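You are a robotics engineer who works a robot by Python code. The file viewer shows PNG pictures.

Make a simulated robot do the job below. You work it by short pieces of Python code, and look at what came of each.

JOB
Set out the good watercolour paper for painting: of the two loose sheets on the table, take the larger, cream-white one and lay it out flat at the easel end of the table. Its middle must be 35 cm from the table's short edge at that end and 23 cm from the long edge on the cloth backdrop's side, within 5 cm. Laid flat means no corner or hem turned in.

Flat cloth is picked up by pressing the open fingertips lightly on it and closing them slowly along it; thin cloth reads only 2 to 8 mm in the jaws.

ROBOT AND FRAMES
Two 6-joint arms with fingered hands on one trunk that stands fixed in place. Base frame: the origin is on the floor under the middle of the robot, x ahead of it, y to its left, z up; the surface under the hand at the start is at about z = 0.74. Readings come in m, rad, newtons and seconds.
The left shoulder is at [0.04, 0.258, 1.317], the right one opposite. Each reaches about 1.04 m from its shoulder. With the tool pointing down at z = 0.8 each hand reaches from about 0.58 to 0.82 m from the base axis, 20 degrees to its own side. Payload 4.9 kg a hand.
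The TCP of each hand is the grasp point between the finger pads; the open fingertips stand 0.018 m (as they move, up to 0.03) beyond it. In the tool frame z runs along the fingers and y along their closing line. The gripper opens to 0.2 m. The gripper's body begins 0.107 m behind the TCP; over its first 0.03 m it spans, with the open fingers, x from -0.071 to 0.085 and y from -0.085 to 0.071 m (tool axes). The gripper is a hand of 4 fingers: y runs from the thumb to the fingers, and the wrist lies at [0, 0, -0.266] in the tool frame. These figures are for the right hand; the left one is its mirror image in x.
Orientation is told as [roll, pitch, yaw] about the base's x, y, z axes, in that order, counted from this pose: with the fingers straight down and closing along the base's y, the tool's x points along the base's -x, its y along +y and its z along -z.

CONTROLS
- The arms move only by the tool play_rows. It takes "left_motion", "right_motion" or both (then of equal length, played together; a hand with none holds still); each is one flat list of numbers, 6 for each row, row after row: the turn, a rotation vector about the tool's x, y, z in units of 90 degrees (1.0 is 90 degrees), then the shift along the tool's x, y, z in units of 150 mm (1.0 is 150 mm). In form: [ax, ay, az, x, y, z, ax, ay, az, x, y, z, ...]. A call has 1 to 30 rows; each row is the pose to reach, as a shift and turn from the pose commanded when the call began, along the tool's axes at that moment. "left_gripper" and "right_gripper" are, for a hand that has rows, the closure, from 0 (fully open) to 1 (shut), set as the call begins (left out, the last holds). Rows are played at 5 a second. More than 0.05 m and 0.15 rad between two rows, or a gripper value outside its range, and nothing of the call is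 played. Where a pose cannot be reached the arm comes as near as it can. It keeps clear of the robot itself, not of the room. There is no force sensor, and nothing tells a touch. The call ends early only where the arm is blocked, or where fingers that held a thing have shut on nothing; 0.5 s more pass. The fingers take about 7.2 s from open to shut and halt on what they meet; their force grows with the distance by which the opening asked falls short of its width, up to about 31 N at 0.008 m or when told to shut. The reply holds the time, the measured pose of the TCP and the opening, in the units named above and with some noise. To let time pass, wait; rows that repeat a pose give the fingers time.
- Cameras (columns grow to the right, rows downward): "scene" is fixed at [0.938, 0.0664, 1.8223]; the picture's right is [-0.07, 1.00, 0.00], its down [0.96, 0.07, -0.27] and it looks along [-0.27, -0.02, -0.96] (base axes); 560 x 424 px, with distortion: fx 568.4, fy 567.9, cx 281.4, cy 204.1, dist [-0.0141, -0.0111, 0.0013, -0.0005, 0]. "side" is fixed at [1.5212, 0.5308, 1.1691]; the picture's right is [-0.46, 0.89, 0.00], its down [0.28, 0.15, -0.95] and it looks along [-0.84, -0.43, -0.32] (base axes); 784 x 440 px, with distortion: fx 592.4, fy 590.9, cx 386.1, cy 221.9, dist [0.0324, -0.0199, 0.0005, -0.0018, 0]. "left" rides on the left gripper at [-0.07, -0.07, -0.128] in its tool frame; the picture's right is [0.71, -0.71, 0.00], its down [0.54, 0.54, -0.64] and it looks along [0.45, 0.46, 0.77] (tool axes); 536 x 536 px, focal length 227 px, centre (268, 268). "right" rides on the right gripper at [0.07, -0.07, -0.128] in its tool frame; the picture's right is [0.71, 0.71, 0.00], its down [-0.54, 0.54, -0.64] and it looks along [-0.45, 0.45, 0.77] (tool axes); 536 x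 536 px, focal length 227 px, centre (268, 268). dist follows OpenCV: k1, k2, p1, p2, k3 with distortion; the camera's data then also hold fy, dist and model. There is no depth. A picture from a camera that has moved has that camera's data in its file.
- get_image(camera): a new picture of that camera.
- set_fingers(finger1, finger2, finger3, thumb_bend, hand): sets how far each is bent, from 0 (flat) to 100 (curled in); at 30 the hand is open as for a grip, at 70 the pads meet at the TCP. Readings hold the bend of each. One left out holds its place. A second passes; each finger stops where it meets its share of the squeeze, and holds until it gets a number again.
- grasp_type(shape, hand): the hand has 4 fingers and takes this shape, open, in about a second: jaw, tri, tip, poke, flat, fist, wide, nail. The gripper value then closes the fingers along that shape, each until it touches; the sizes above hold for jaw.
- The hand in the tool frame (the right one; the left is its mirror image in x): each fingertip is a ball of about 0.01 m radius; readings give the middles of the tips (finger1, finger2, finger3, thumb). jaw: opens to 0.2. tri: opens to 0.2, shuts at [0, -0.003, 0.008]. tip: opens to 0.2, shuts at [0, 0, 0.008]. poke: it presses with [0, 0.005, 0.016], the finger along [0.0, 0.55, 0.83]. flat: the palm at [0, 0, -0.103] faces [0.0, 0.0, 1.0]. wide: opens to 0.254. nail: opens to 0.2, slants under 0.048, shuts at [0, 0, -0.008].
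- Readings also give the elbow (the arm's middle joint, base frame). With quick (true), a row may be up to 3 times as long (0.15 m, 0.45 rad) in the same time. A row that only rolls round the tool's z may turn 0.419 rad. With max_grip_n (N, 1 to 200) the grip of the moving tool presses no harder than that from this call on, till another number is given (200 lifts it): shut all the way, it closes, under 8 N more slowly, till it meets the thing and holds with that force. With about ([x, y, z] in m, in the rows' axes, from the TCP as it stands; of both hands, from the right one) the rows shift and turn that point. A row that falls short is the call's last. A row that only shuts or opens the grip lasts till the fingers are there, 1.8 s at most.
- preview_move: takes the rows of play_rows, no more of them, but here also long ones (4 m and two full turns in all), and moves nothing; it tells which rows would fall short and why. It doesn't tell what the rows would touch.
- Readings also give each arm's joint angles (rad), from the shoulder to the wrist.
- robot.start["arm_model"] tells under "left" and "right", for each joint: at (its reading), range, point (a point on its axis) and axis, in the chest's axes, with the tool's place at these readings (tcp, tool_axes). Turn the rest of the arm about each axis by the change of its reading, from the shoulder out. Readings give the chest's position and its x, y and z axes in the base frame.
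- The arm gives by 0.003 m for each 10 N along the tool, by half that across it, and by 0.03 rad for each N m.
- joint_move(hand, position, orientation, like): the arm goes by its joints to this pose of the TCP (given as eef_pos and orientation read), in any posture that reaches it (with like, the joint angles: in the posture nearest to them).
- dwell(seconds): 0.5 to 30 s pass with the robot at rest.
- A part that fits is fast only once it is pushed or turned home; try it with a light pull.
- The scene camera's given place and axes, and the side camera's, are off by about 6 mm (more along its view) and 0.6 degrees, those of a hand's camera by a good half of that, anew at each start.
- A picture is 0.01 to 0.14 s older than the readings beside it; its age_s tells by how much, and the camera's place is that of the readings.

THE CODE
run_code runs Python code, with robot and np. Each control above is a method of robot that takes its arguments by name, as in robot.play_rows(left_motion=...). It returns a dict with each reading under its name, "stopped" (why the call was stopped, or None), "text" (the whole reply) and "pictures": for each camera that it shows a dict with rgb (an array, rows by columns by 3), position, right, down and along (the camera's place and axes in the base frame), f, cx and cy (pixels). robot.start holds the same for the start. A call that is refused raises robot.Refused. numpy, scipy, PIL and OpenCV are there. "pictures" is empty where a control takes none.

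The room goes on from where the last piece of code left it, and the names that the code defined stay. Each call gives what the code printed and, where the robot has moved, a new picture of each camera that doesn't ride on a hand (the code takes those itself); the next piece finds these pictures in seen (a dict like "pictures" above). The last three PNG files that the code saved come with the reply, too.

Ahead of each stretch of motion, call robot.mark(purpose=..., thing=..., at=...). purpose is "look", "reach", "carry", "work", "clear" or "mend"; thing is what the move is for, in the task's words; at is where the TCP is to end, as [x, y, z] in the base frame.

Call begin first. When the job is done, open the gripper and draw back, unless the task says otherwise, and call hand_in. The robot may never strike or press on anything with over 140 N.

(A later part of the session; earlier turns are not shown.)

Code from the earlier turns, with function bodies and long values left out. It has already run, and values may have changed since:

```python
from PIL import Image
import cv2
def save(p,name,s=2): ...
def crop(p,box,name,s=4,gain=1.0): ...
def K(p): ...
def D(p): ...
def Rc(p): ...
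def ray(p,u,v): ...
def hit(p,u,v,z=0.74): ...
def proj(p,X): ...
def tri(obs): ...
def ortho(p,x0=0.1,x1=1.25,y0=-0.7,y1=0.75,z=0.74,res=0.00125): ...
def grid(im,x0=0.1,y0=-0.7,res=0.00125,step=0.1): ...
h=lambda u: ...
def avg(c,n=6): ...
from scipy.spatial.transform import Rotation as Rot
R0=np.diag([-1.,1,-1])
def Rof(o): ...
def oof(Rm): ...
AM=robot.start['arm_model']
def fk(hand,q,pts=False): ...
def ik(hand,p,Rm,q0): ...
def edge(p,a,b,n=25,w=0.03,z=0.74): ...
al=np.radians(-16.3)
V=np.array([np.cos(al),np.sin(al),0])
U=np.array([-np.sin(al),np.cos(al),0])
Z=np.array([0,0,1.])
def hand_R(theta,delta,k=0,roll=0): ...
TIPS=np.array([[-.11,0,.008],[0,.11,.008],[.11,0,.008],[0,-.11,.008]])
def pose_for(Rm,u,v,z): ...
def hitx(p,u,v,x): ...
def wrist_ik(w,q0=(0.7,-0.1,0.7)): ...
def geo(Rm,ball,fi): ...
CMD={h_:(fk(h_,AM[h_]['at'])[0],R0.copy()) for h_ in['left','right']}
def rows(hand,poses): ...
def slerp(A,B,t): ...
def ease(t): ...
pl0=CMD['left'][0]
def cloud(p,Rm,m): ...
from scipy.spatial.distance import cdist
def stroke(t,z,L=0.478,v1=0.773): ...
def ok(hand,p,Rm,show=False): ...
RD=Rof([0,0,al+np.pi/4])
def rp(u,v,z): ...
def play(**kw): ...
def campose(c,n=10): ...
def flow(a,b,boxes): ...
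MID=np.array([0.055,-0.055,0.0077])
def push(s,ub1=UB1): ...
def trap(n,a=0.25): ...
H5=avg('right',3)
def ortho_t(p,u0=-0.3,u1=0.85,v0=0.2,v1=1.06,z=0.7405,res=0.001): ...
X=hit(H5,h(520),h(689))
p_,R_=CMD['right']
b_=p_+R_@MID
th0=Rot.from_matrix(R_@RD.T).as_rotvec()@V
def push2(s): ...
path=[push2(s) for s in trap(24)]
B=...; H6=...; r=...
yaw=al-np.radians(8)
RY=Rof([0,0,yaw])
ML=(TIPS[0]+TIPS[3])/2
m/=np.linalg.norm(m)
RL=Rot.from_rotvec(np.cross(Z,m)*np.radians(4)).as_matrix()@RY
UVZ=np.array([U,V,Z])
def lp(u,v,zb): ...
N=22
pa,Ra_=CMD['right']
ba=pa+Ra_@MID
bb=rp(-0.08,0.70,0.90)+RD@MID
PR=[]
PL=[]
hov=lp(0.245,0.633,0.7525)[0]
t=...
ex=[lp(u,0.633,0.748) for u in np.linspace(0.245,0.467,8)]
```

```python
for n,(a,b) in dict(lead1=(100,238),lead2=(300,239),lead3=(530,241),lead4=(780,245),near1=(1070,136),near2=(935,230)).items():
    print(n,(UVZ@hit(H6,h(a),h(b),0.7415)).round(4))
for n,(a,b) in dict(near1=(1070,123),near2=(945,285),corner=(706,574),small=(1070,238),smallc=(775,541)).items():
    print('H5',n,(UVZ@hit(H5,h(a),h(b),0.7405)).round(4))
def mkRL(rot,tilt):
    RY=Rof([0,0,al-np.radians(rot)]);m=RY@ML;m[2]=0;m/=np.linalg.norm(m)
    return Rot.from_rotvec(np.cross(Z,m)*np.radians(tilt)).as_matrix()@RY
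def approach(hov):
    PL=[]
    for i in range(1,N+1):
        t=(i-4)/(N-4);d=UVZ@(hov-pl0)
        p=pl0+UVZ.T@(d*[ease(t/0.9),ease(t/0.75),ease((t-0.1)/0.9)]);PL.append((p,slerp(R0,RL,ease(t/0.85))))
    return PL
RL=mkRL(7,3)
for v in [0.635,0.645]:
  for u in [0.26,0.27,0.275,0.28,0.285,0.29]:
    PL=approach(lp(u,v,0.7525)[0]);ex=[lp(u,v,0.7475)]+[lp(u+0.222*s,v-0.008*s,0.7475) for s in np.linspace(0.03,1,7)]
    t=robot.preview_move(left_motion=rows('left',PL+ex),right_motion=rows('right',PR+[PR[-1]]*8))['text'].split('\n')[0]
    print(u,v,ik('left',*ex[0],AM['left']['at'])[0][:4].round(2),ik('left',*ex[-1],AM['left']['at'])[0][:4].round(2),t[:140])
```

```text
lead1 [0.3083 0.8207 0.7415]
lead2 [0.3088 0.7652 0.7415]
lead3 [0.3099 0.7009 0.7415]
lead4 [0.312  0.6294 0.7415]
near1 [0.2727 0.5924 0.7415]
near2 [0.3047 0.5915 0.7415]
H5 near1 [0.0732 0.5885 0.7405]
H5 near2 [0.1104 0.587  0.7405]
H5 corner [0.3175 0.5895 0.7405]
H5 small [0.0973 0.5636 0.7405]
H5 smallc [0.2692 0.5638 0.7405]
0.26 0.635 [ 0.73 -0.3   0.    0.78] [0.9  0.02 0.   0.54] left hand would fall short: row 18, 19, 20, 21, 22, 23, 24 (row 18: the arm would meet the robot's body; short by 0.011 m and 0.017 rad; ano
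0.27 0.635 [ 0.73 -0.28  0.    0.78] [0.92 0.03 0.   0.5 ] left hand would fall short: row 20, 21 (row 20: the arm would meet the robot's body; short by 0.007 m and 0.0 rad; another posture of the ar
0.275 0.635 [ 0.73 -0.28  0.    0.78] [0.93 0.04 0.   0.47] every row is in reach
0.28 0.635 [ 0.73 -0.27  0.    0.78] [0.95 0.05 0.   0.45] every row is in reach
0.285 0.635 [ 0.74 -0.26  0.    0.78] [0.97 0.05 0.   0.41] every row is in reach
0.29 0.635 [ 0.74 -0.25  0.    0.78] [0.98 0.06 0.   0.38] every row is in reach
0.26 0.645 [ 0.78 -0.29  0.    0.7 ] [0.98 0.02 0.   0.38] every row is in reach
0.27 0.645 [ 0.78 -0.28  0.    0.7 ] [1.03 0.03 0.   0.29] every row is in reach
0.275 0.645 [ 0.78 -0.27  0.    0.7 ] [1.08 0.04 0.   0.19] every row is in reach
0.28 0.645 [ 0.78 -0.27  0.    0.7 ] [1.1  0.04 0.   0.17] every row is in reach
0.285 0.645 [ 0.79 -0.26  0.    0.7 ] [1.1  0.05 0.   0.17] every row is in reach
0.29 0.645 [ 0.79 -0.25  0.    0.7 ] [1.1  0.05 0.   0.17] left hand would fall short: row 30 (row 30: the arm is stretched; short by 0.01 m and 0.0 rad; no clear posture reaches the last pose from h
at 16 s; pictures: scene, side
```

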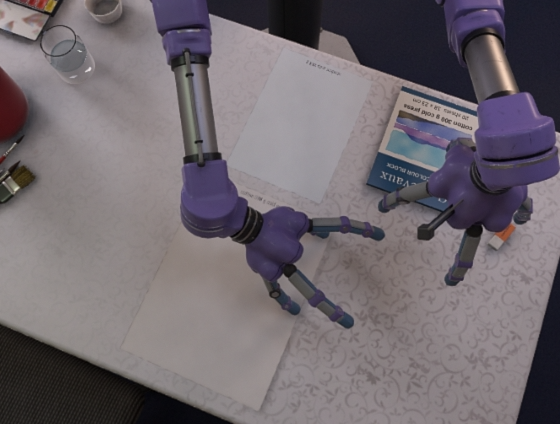

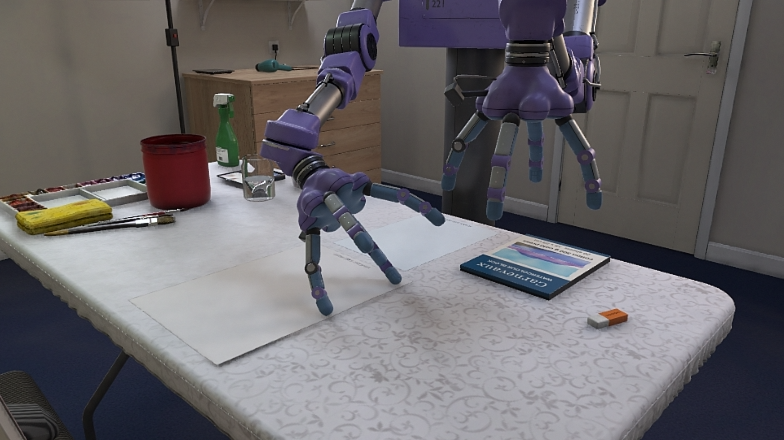

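```python
LU,LV=0.266,0.644
PL=approach(lp(LU,LV,0.7525)[0])+[lp(LU,LV,0.750),lp(LU,LV,0.7478)];PR2=PR+[PR[-1]]*2
t=robot.preview_move(left_motion=rows('left',PL),right_motion=rows('right',PR2))['text'];print(t)
print(min(cdist(cloud(*a,-1),cloud(*b,1)).min() for a,b in zip(PL,PR2)))
if t.startswith('every row'):
    robot.mark(purpose='reach',thing='larger cream-white sheet',at=[float(a) for a in PL[-1][0]])
    r=play(left=PL,right=PR2)
    G1=avg('left',4);save(G1,'c.png')
    B={c:avg(c,4) for c in['scene','side']}
    Image.fromarray(ortho_t(B['scene'])).save('a.png')
```

```text
every row is in reach
left fingertips at the last pose, as now bent (base frame): [[0.794, 0.032, 0.748], [0.736, 0.176, 0.756], [0.592, 0.119, 0.756], [0.649, -0.026, 0.748]]
right fingertips at the last pose, as now bent (base frame): [[0.553, -0.326, 0.892], [0.597, -0.177, 0.892], [0.746, -0.22, 0.892], [0.702, -0.37, 0.892]]
0.04618544043690698
left pos [0.6941 0.0746 0.761 ] err mm (u,v,z) [0.4 1.3 1.1] rot err [-0.0037 -0.0025 -0.001 ]
  tips uvz [[0.2535, 0.7537, 0.7495], [0.3757, 0.659, 0.7568], [0.2796, 0.536, 0.7568], [0.1578, 0.6311, 0.7494]]
  tool [[-0.1095, 0.0002, 0.0079], [-0.0004, 0.1099, 0.008], [0.1099, -0.0005, 0.0078], [0.0004, -0.1099, 0.0078]] [30.0, 30.0, 30.0, 30.0] [0.777, -0.286, 0.0, 0.707, 0.346, -1.855, 1.97]
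right pos [ 0.6503 -0.274   0.9003] err mm (u,v,z) [-0.5  1.1  0.3] rot err [-0.0014  0.0014 -0.0019]
  tips uvz [[-0.1577, 0.6232, 0.8926], [-0.0026, 0.6232, 0.892], [-0.0024, 0.7786, 0.8925], [-0.159, 0.7785, 0.8926]]
  tool [[0.1097, 0.0002, 0.0075], [0.0002, 0.1101, 0.0083], [-0.11, 0.0006, 0.008], [0.0006, -0.1103, 0.0077]] [30.0, 30.0, 30.0, 29.0] [0.592, 0.033, 0.0, 1.421, 1.176, -2.697, -0.929]
stopped None t 21.3
at 21 s; pictures: scene, side, c.png, a.png
```

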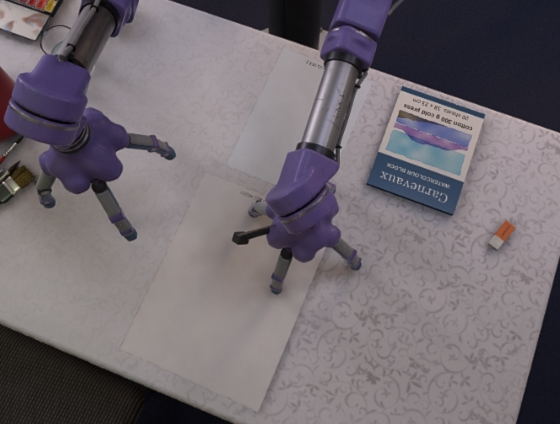

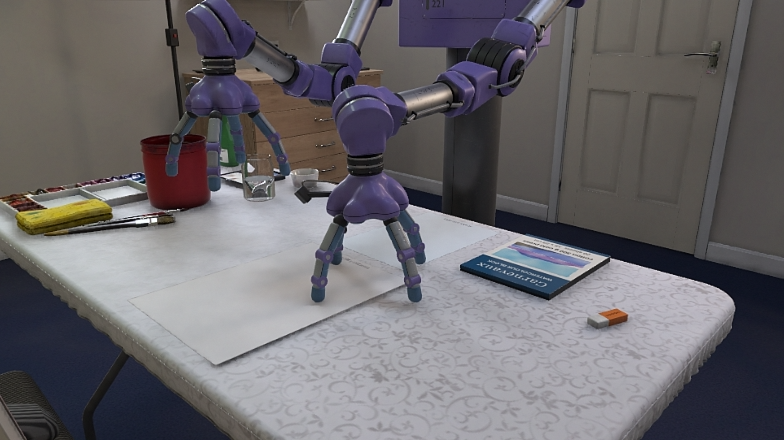

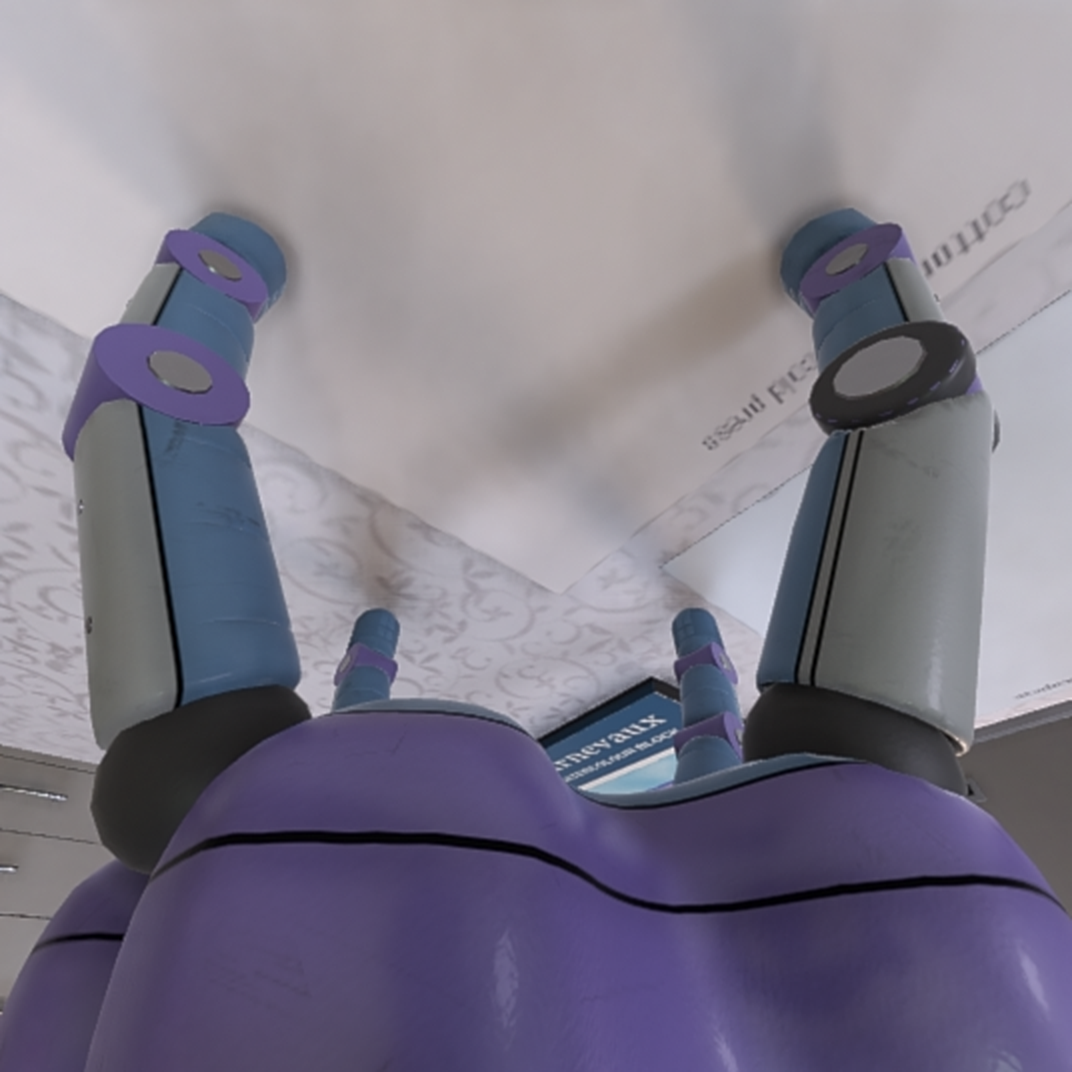

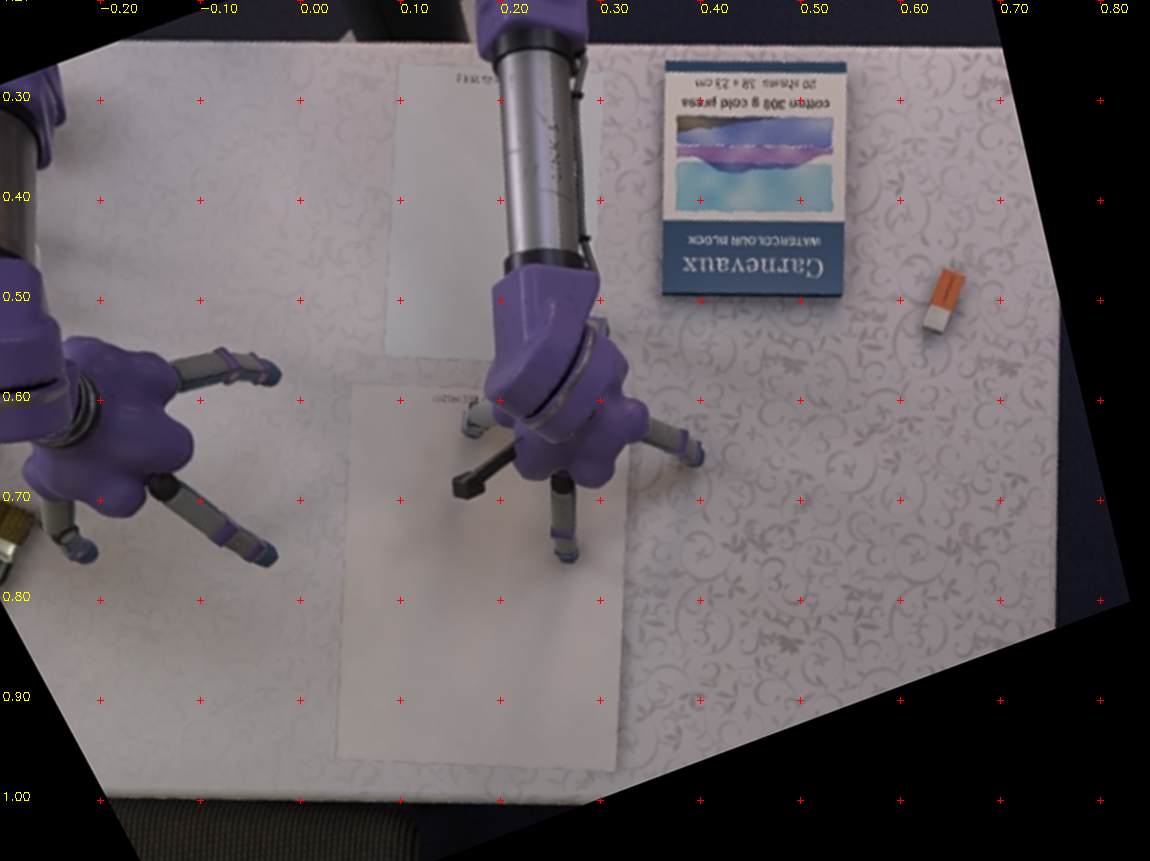

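```python
robot.mark(purpose='carry',thing='larger cream-white sheet',at=[float(a) for a in lp(LU+0.223,LV-0.007,0.747)[0]])
r=play(left=[lp(LU+0.08*ease(i/10),LV,0.747) for i in range(1,11)])
G2=avg('left',4);save(G2,'c.png');print(flow(G1,G2,[(348,185,400,228),(470,85,520,135)]))
B={c:avg(c,4) for c in['scene','side']}
Image.fromarray(ortho_t(B['scene'])).save('a.png')
```

```text
left pos [0.7171 0.1515 0.7606] err mm (u,v,z) [0.7 1.8 1.5] rot err [-0.0073 -0.006  -0.0009]
  tips uvz [[0.3338, 0.7542, 0.7495], [0.4559, 0.6595, 0.7561], [0.3599, 0.5365, 0.756], [0.2377, 0.6314, 0.7506]]
  tool [[-0.1095, 0.0002, 0.0079], [-0.0004, 0.1099, 0.008], [0.1099, -0.0005, 0.0078], [0.0006, -0.1102, 0.0065]] [30.0, 30.0, 30.0, 28.0] [0.817, -0.168, 0.0, 0.67, 0.422, -1.833, 1.876]
stopped None t 23.7
[(0.42, 0.45, 0.88), (0.66, 0.04, 0.99)]
at 24 s; pictures: scene, side, c.png, a.png
```

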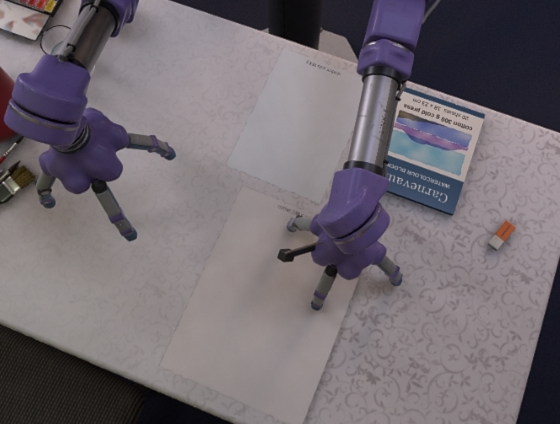

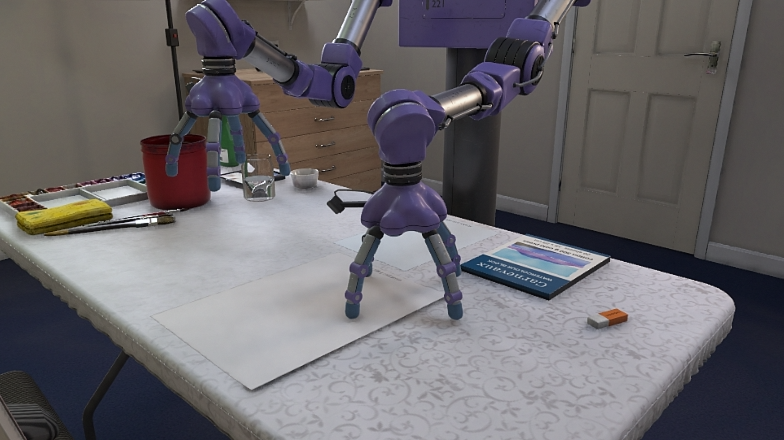

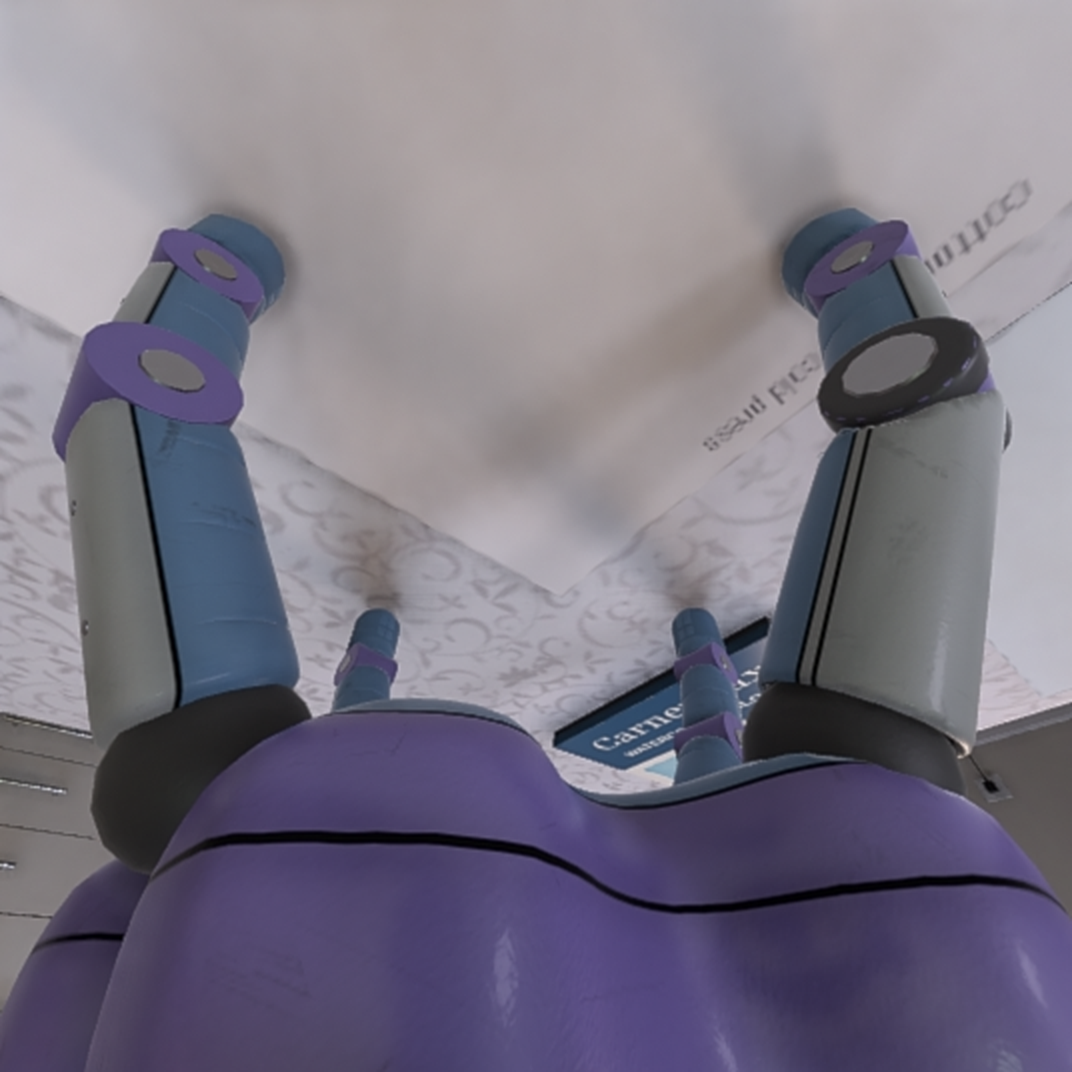

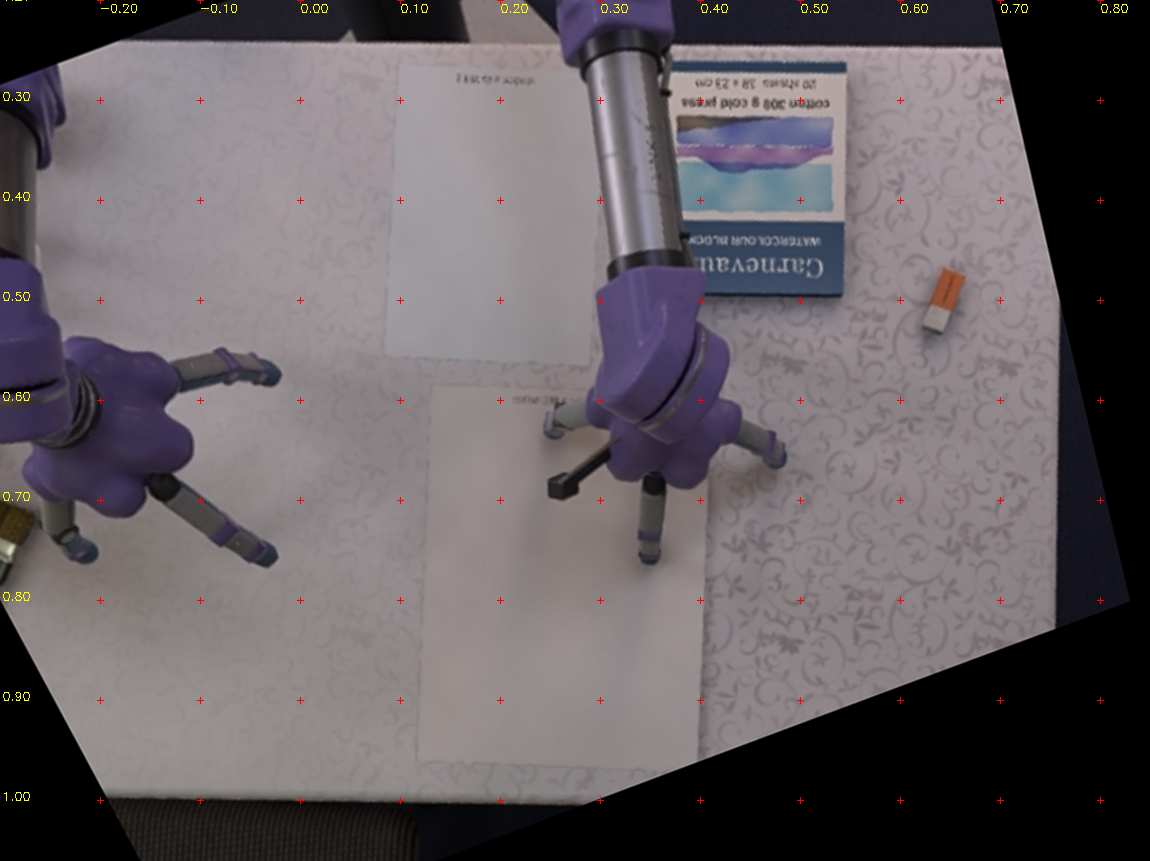

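```python
pa=CMD['left'][0];pb=lp(0.485,0.637,0.747)[0];RE=Rot.from_rotvec(Z*np.radians(1.6)).as_matrix()@RL
path=[(pa+s*(pb-pa),slerp(RL,RE,s)) for s in trap(15)]
t=robot.preview_move(left_motion=rows('left',path))['text'];print(t)
if t.startswith('every row'):
    robot.mark(purpose='carry',thing='larger cream-white sheet',at=[float(a) for a in pb])
    r=play(left=path)
    G3=avg('left',4);print(flow(G2,G3,[(348,185,400,228),(470,85,520,135)]))
    B={c:avg(c,4) for c in['scene','side']}
    Image.fromarray(ortho_t(B['scene'])).save('a.png');Image.fromarray(ortho_t(B['side'])).save('b.png')
```

```text
every row is in reach
left fingertips at the last pose, as now bent (base frame): [[0.85, 0.247, 0.747], [0.788, 0.389, 0.755], [0.645, 0.328, 0.755], [0.707, 0.185, 0.748]]
left pos [0.7478 0.2863 0.7614] err mm (u,v,z) [-0.3  0.4  2.3] rot err [-0.0087 -0.0039 -0.0049]
  tips uvz [[0.4742, 0.745, 0.7503], [0.5942, 0.6485, 0.7571], [0.4953, 0.5278, 0.7567], [0.3759, 0.6259, 0.7492]]
  tool [[-0.1084, -0.0001, 0.0081], [-0.0004, 0.1099, 0.008], [0.1099, -0.0005, 0.0078], [0.0004, -0.1097, 0.0085]] [30.0, 30.0, 30.0, 30.0] [0.977, 0.024, 0.0, 0.4, 0.475, -1.667, 1.676]
stopped None t 27.0
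[(0.46, -0.61, 0.96), (0.1, -0.86, 0.99)]
at 27 s; pictures: scene, side, a.png, b.png
```

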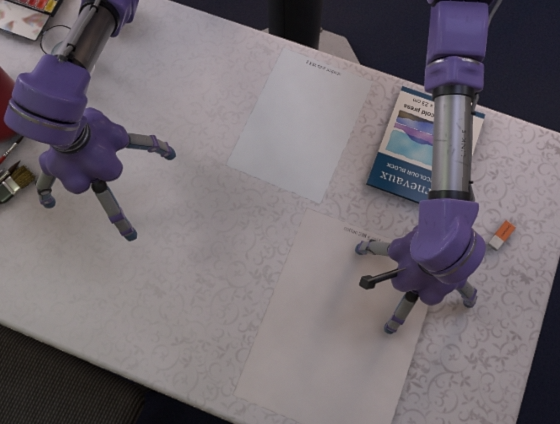

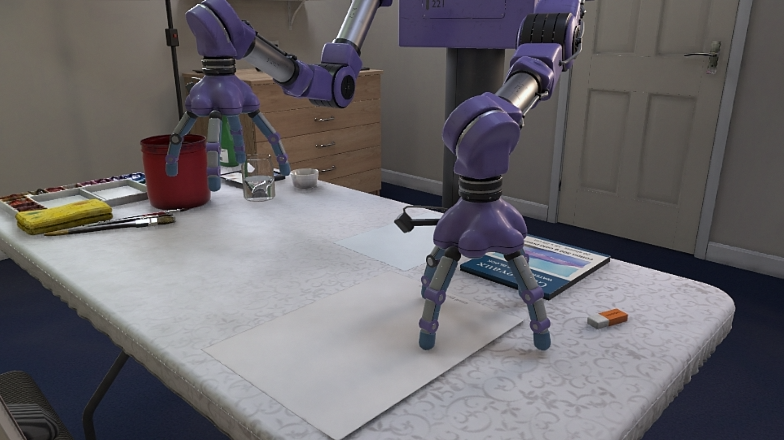

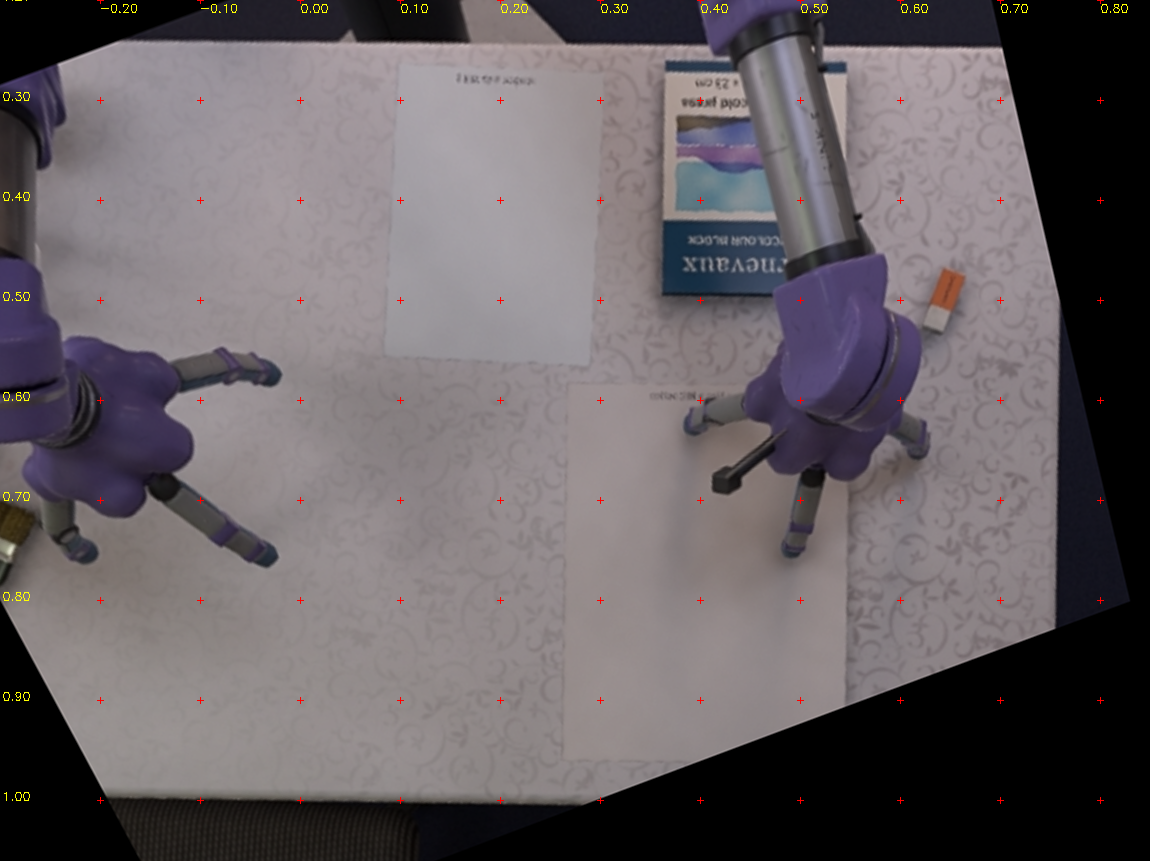

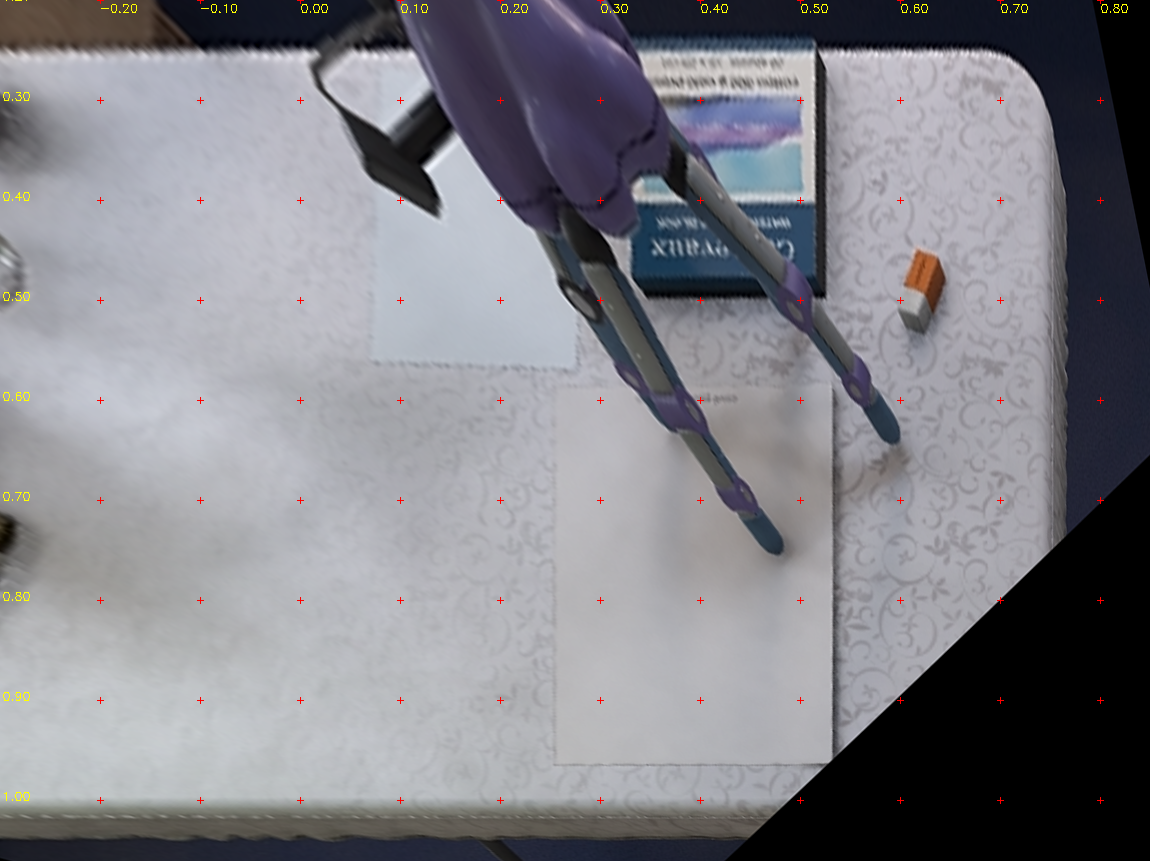

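```python
pa,Ra_=CMD['left'];pb=np.array([0.68,0.33,0.925]);path=[]
for i in range(1,13):
    t=i/12;p=pa+ease((t-0.3)/0.7)*(pb-pa);p[2]=pa[2]+ease(t)*(pb[2]-pa[2]);path.append((p,slerp(Ra_,Rof([0,0,al-0.09]),ease((t-0.3)/0.7))))
t=robot.preview_move(left_motion=rows('left',path))['text'];print(t)
if t.startswith('every row'):
    robot.mark(purpose='clear',thing='larger cream-white sheet',at=[float(a) for a in pb])
    r=play(left=path)
    B={c:avg(c,4) for c in['scene','side','right']}
    Image.fromarray(ortho_t(B['scene'])).save('a.png');save(B['side'],'b.png');save(B['right'],'c.png')
```

```text
every row is in reach
left fingertips at the last pose, as now bent (base frame): [[0.781, 0.29, 0.917], [0.72, 0.432, 0.917], [0.578, 0.37, 0.917], [0.64, 0.228, 0.917]]
left pos [0.6806 0.3308 0.9257] err mm (u,v,z) [0.9 0.4 0.7] rot err [-0.0033  0.0027 -0.0045]
  tips uvz [[0.4991, 0.6689, 0.9173], [0.6179, 0.5712, 0.918], [0.5184, 0.451, 0.9176], [0.3994, 0.5497, 0.9169]]
  tool [[-0.1089, 0.0008, 0.0087], [-0.0004, 0.1099, 0.008], [0.1099, -0.0005, 0.0078], [0.0004, -0.1097, 0.0085]] [30.0, 30.0, 30.0, 30.0] [0.703, 0.14, 0.0, 1.29, 1.213, -2.641, 2.246]
stopped None t 29.8
at 30 s; pictures: scene, side, a.png, b.png, c.png
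```

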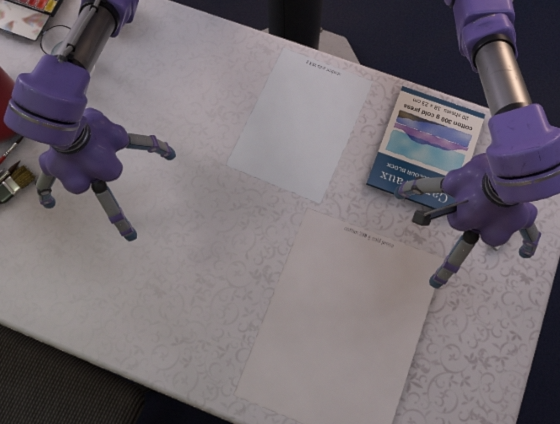

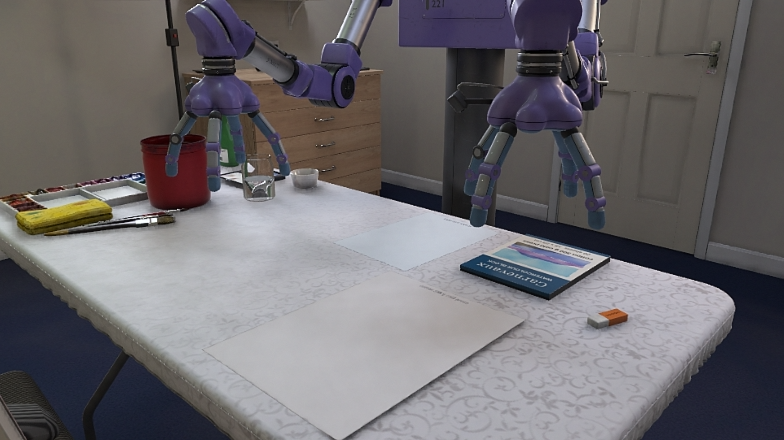

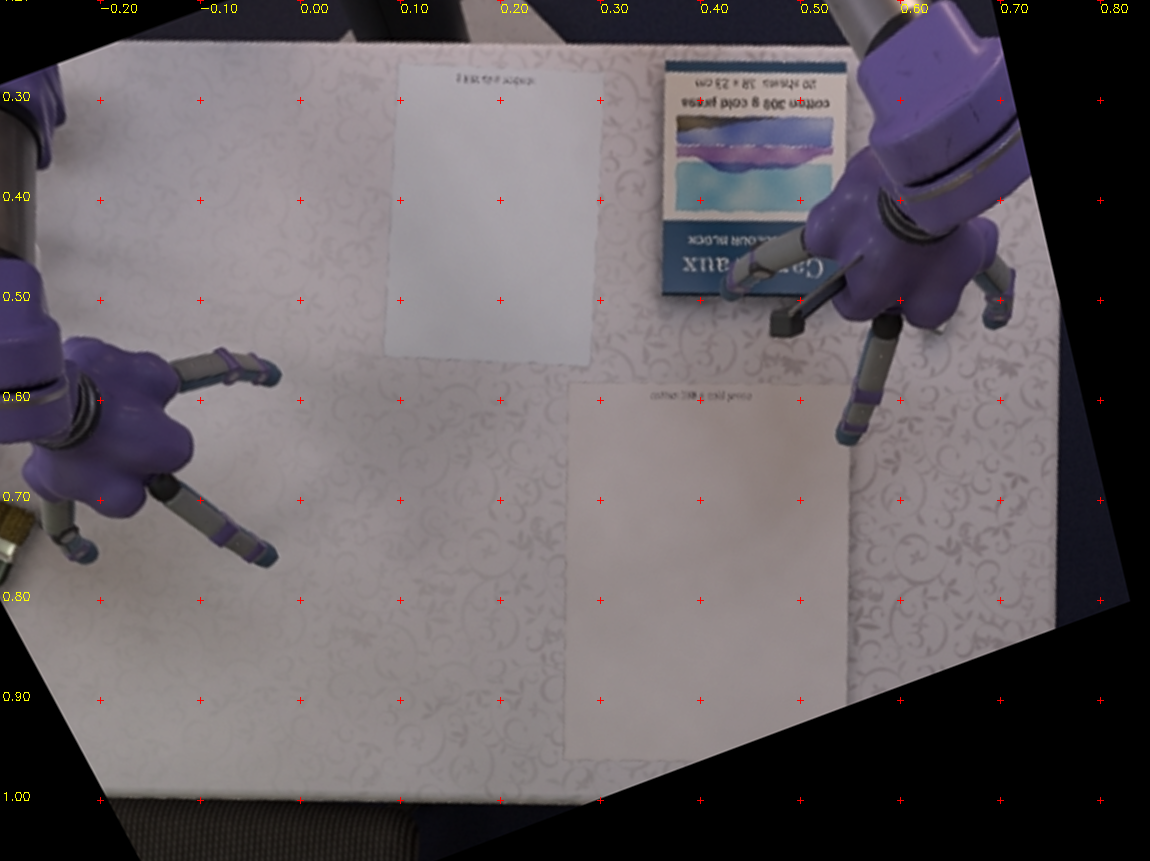

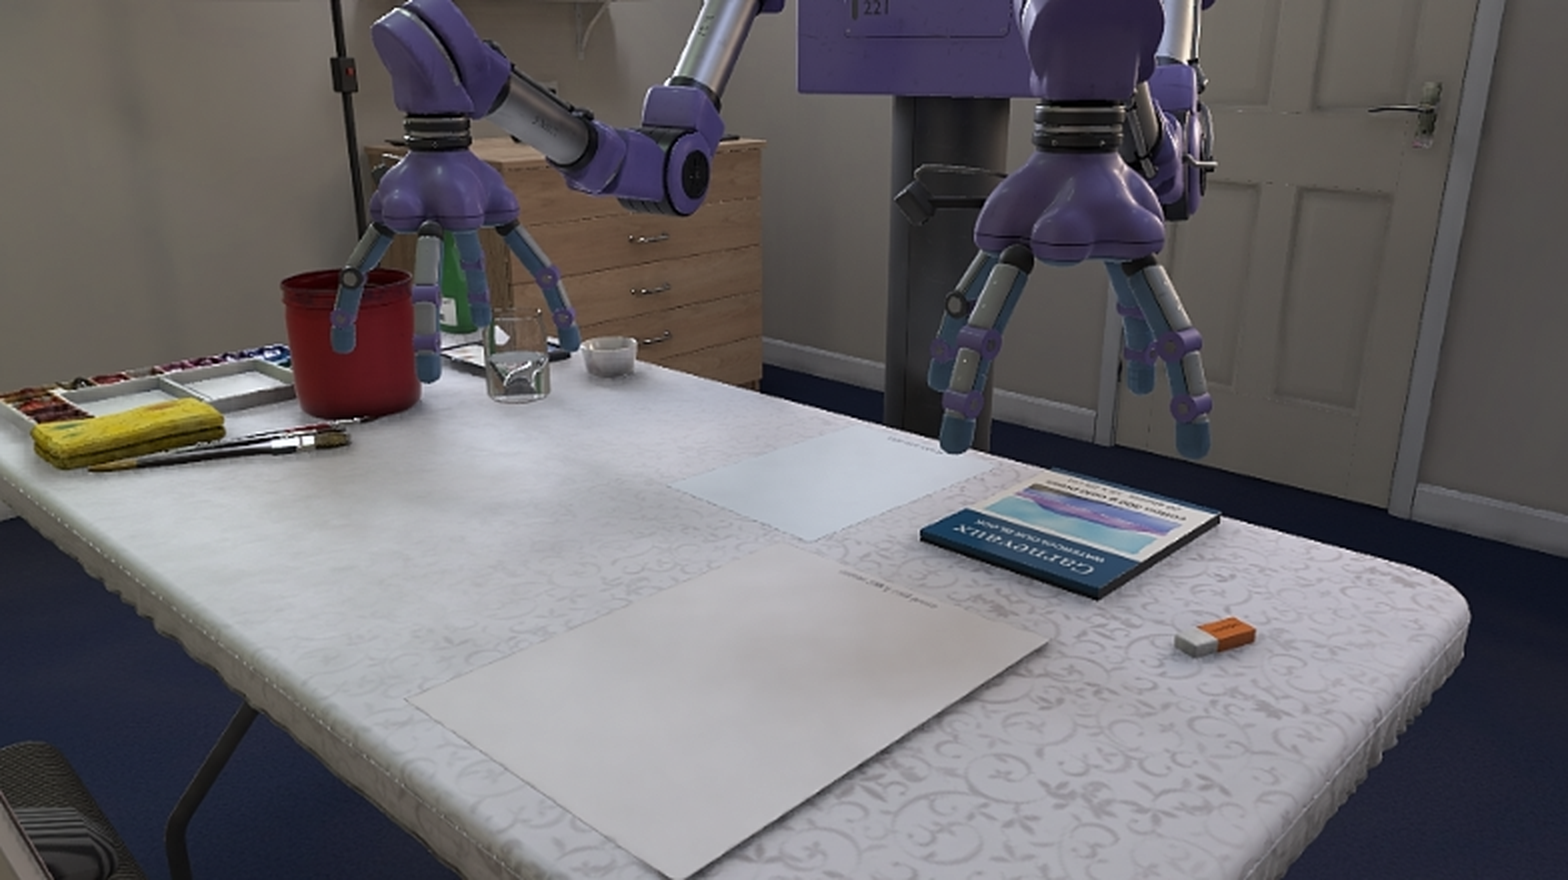

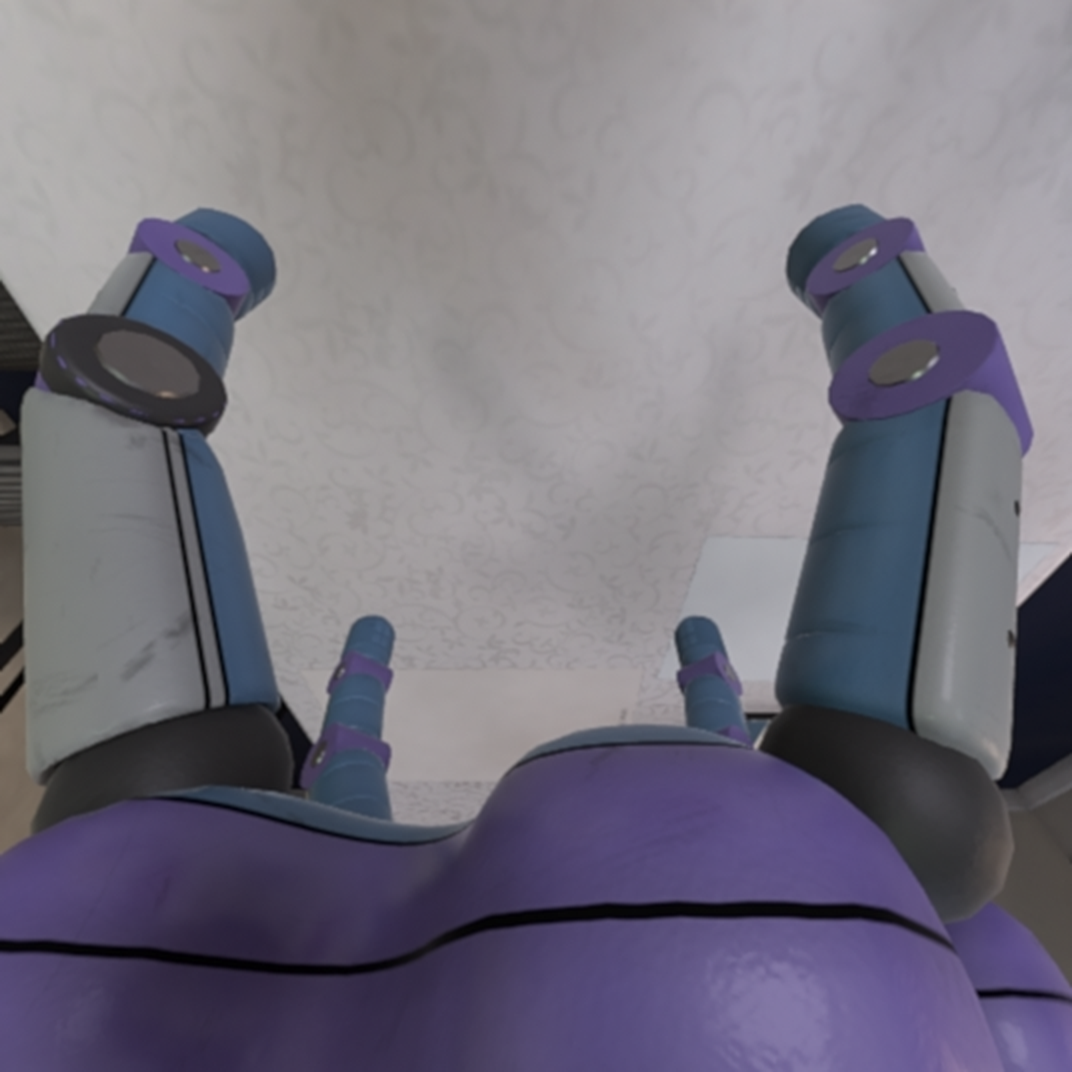

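Request:
hand_in()

```text
Handed in.
```

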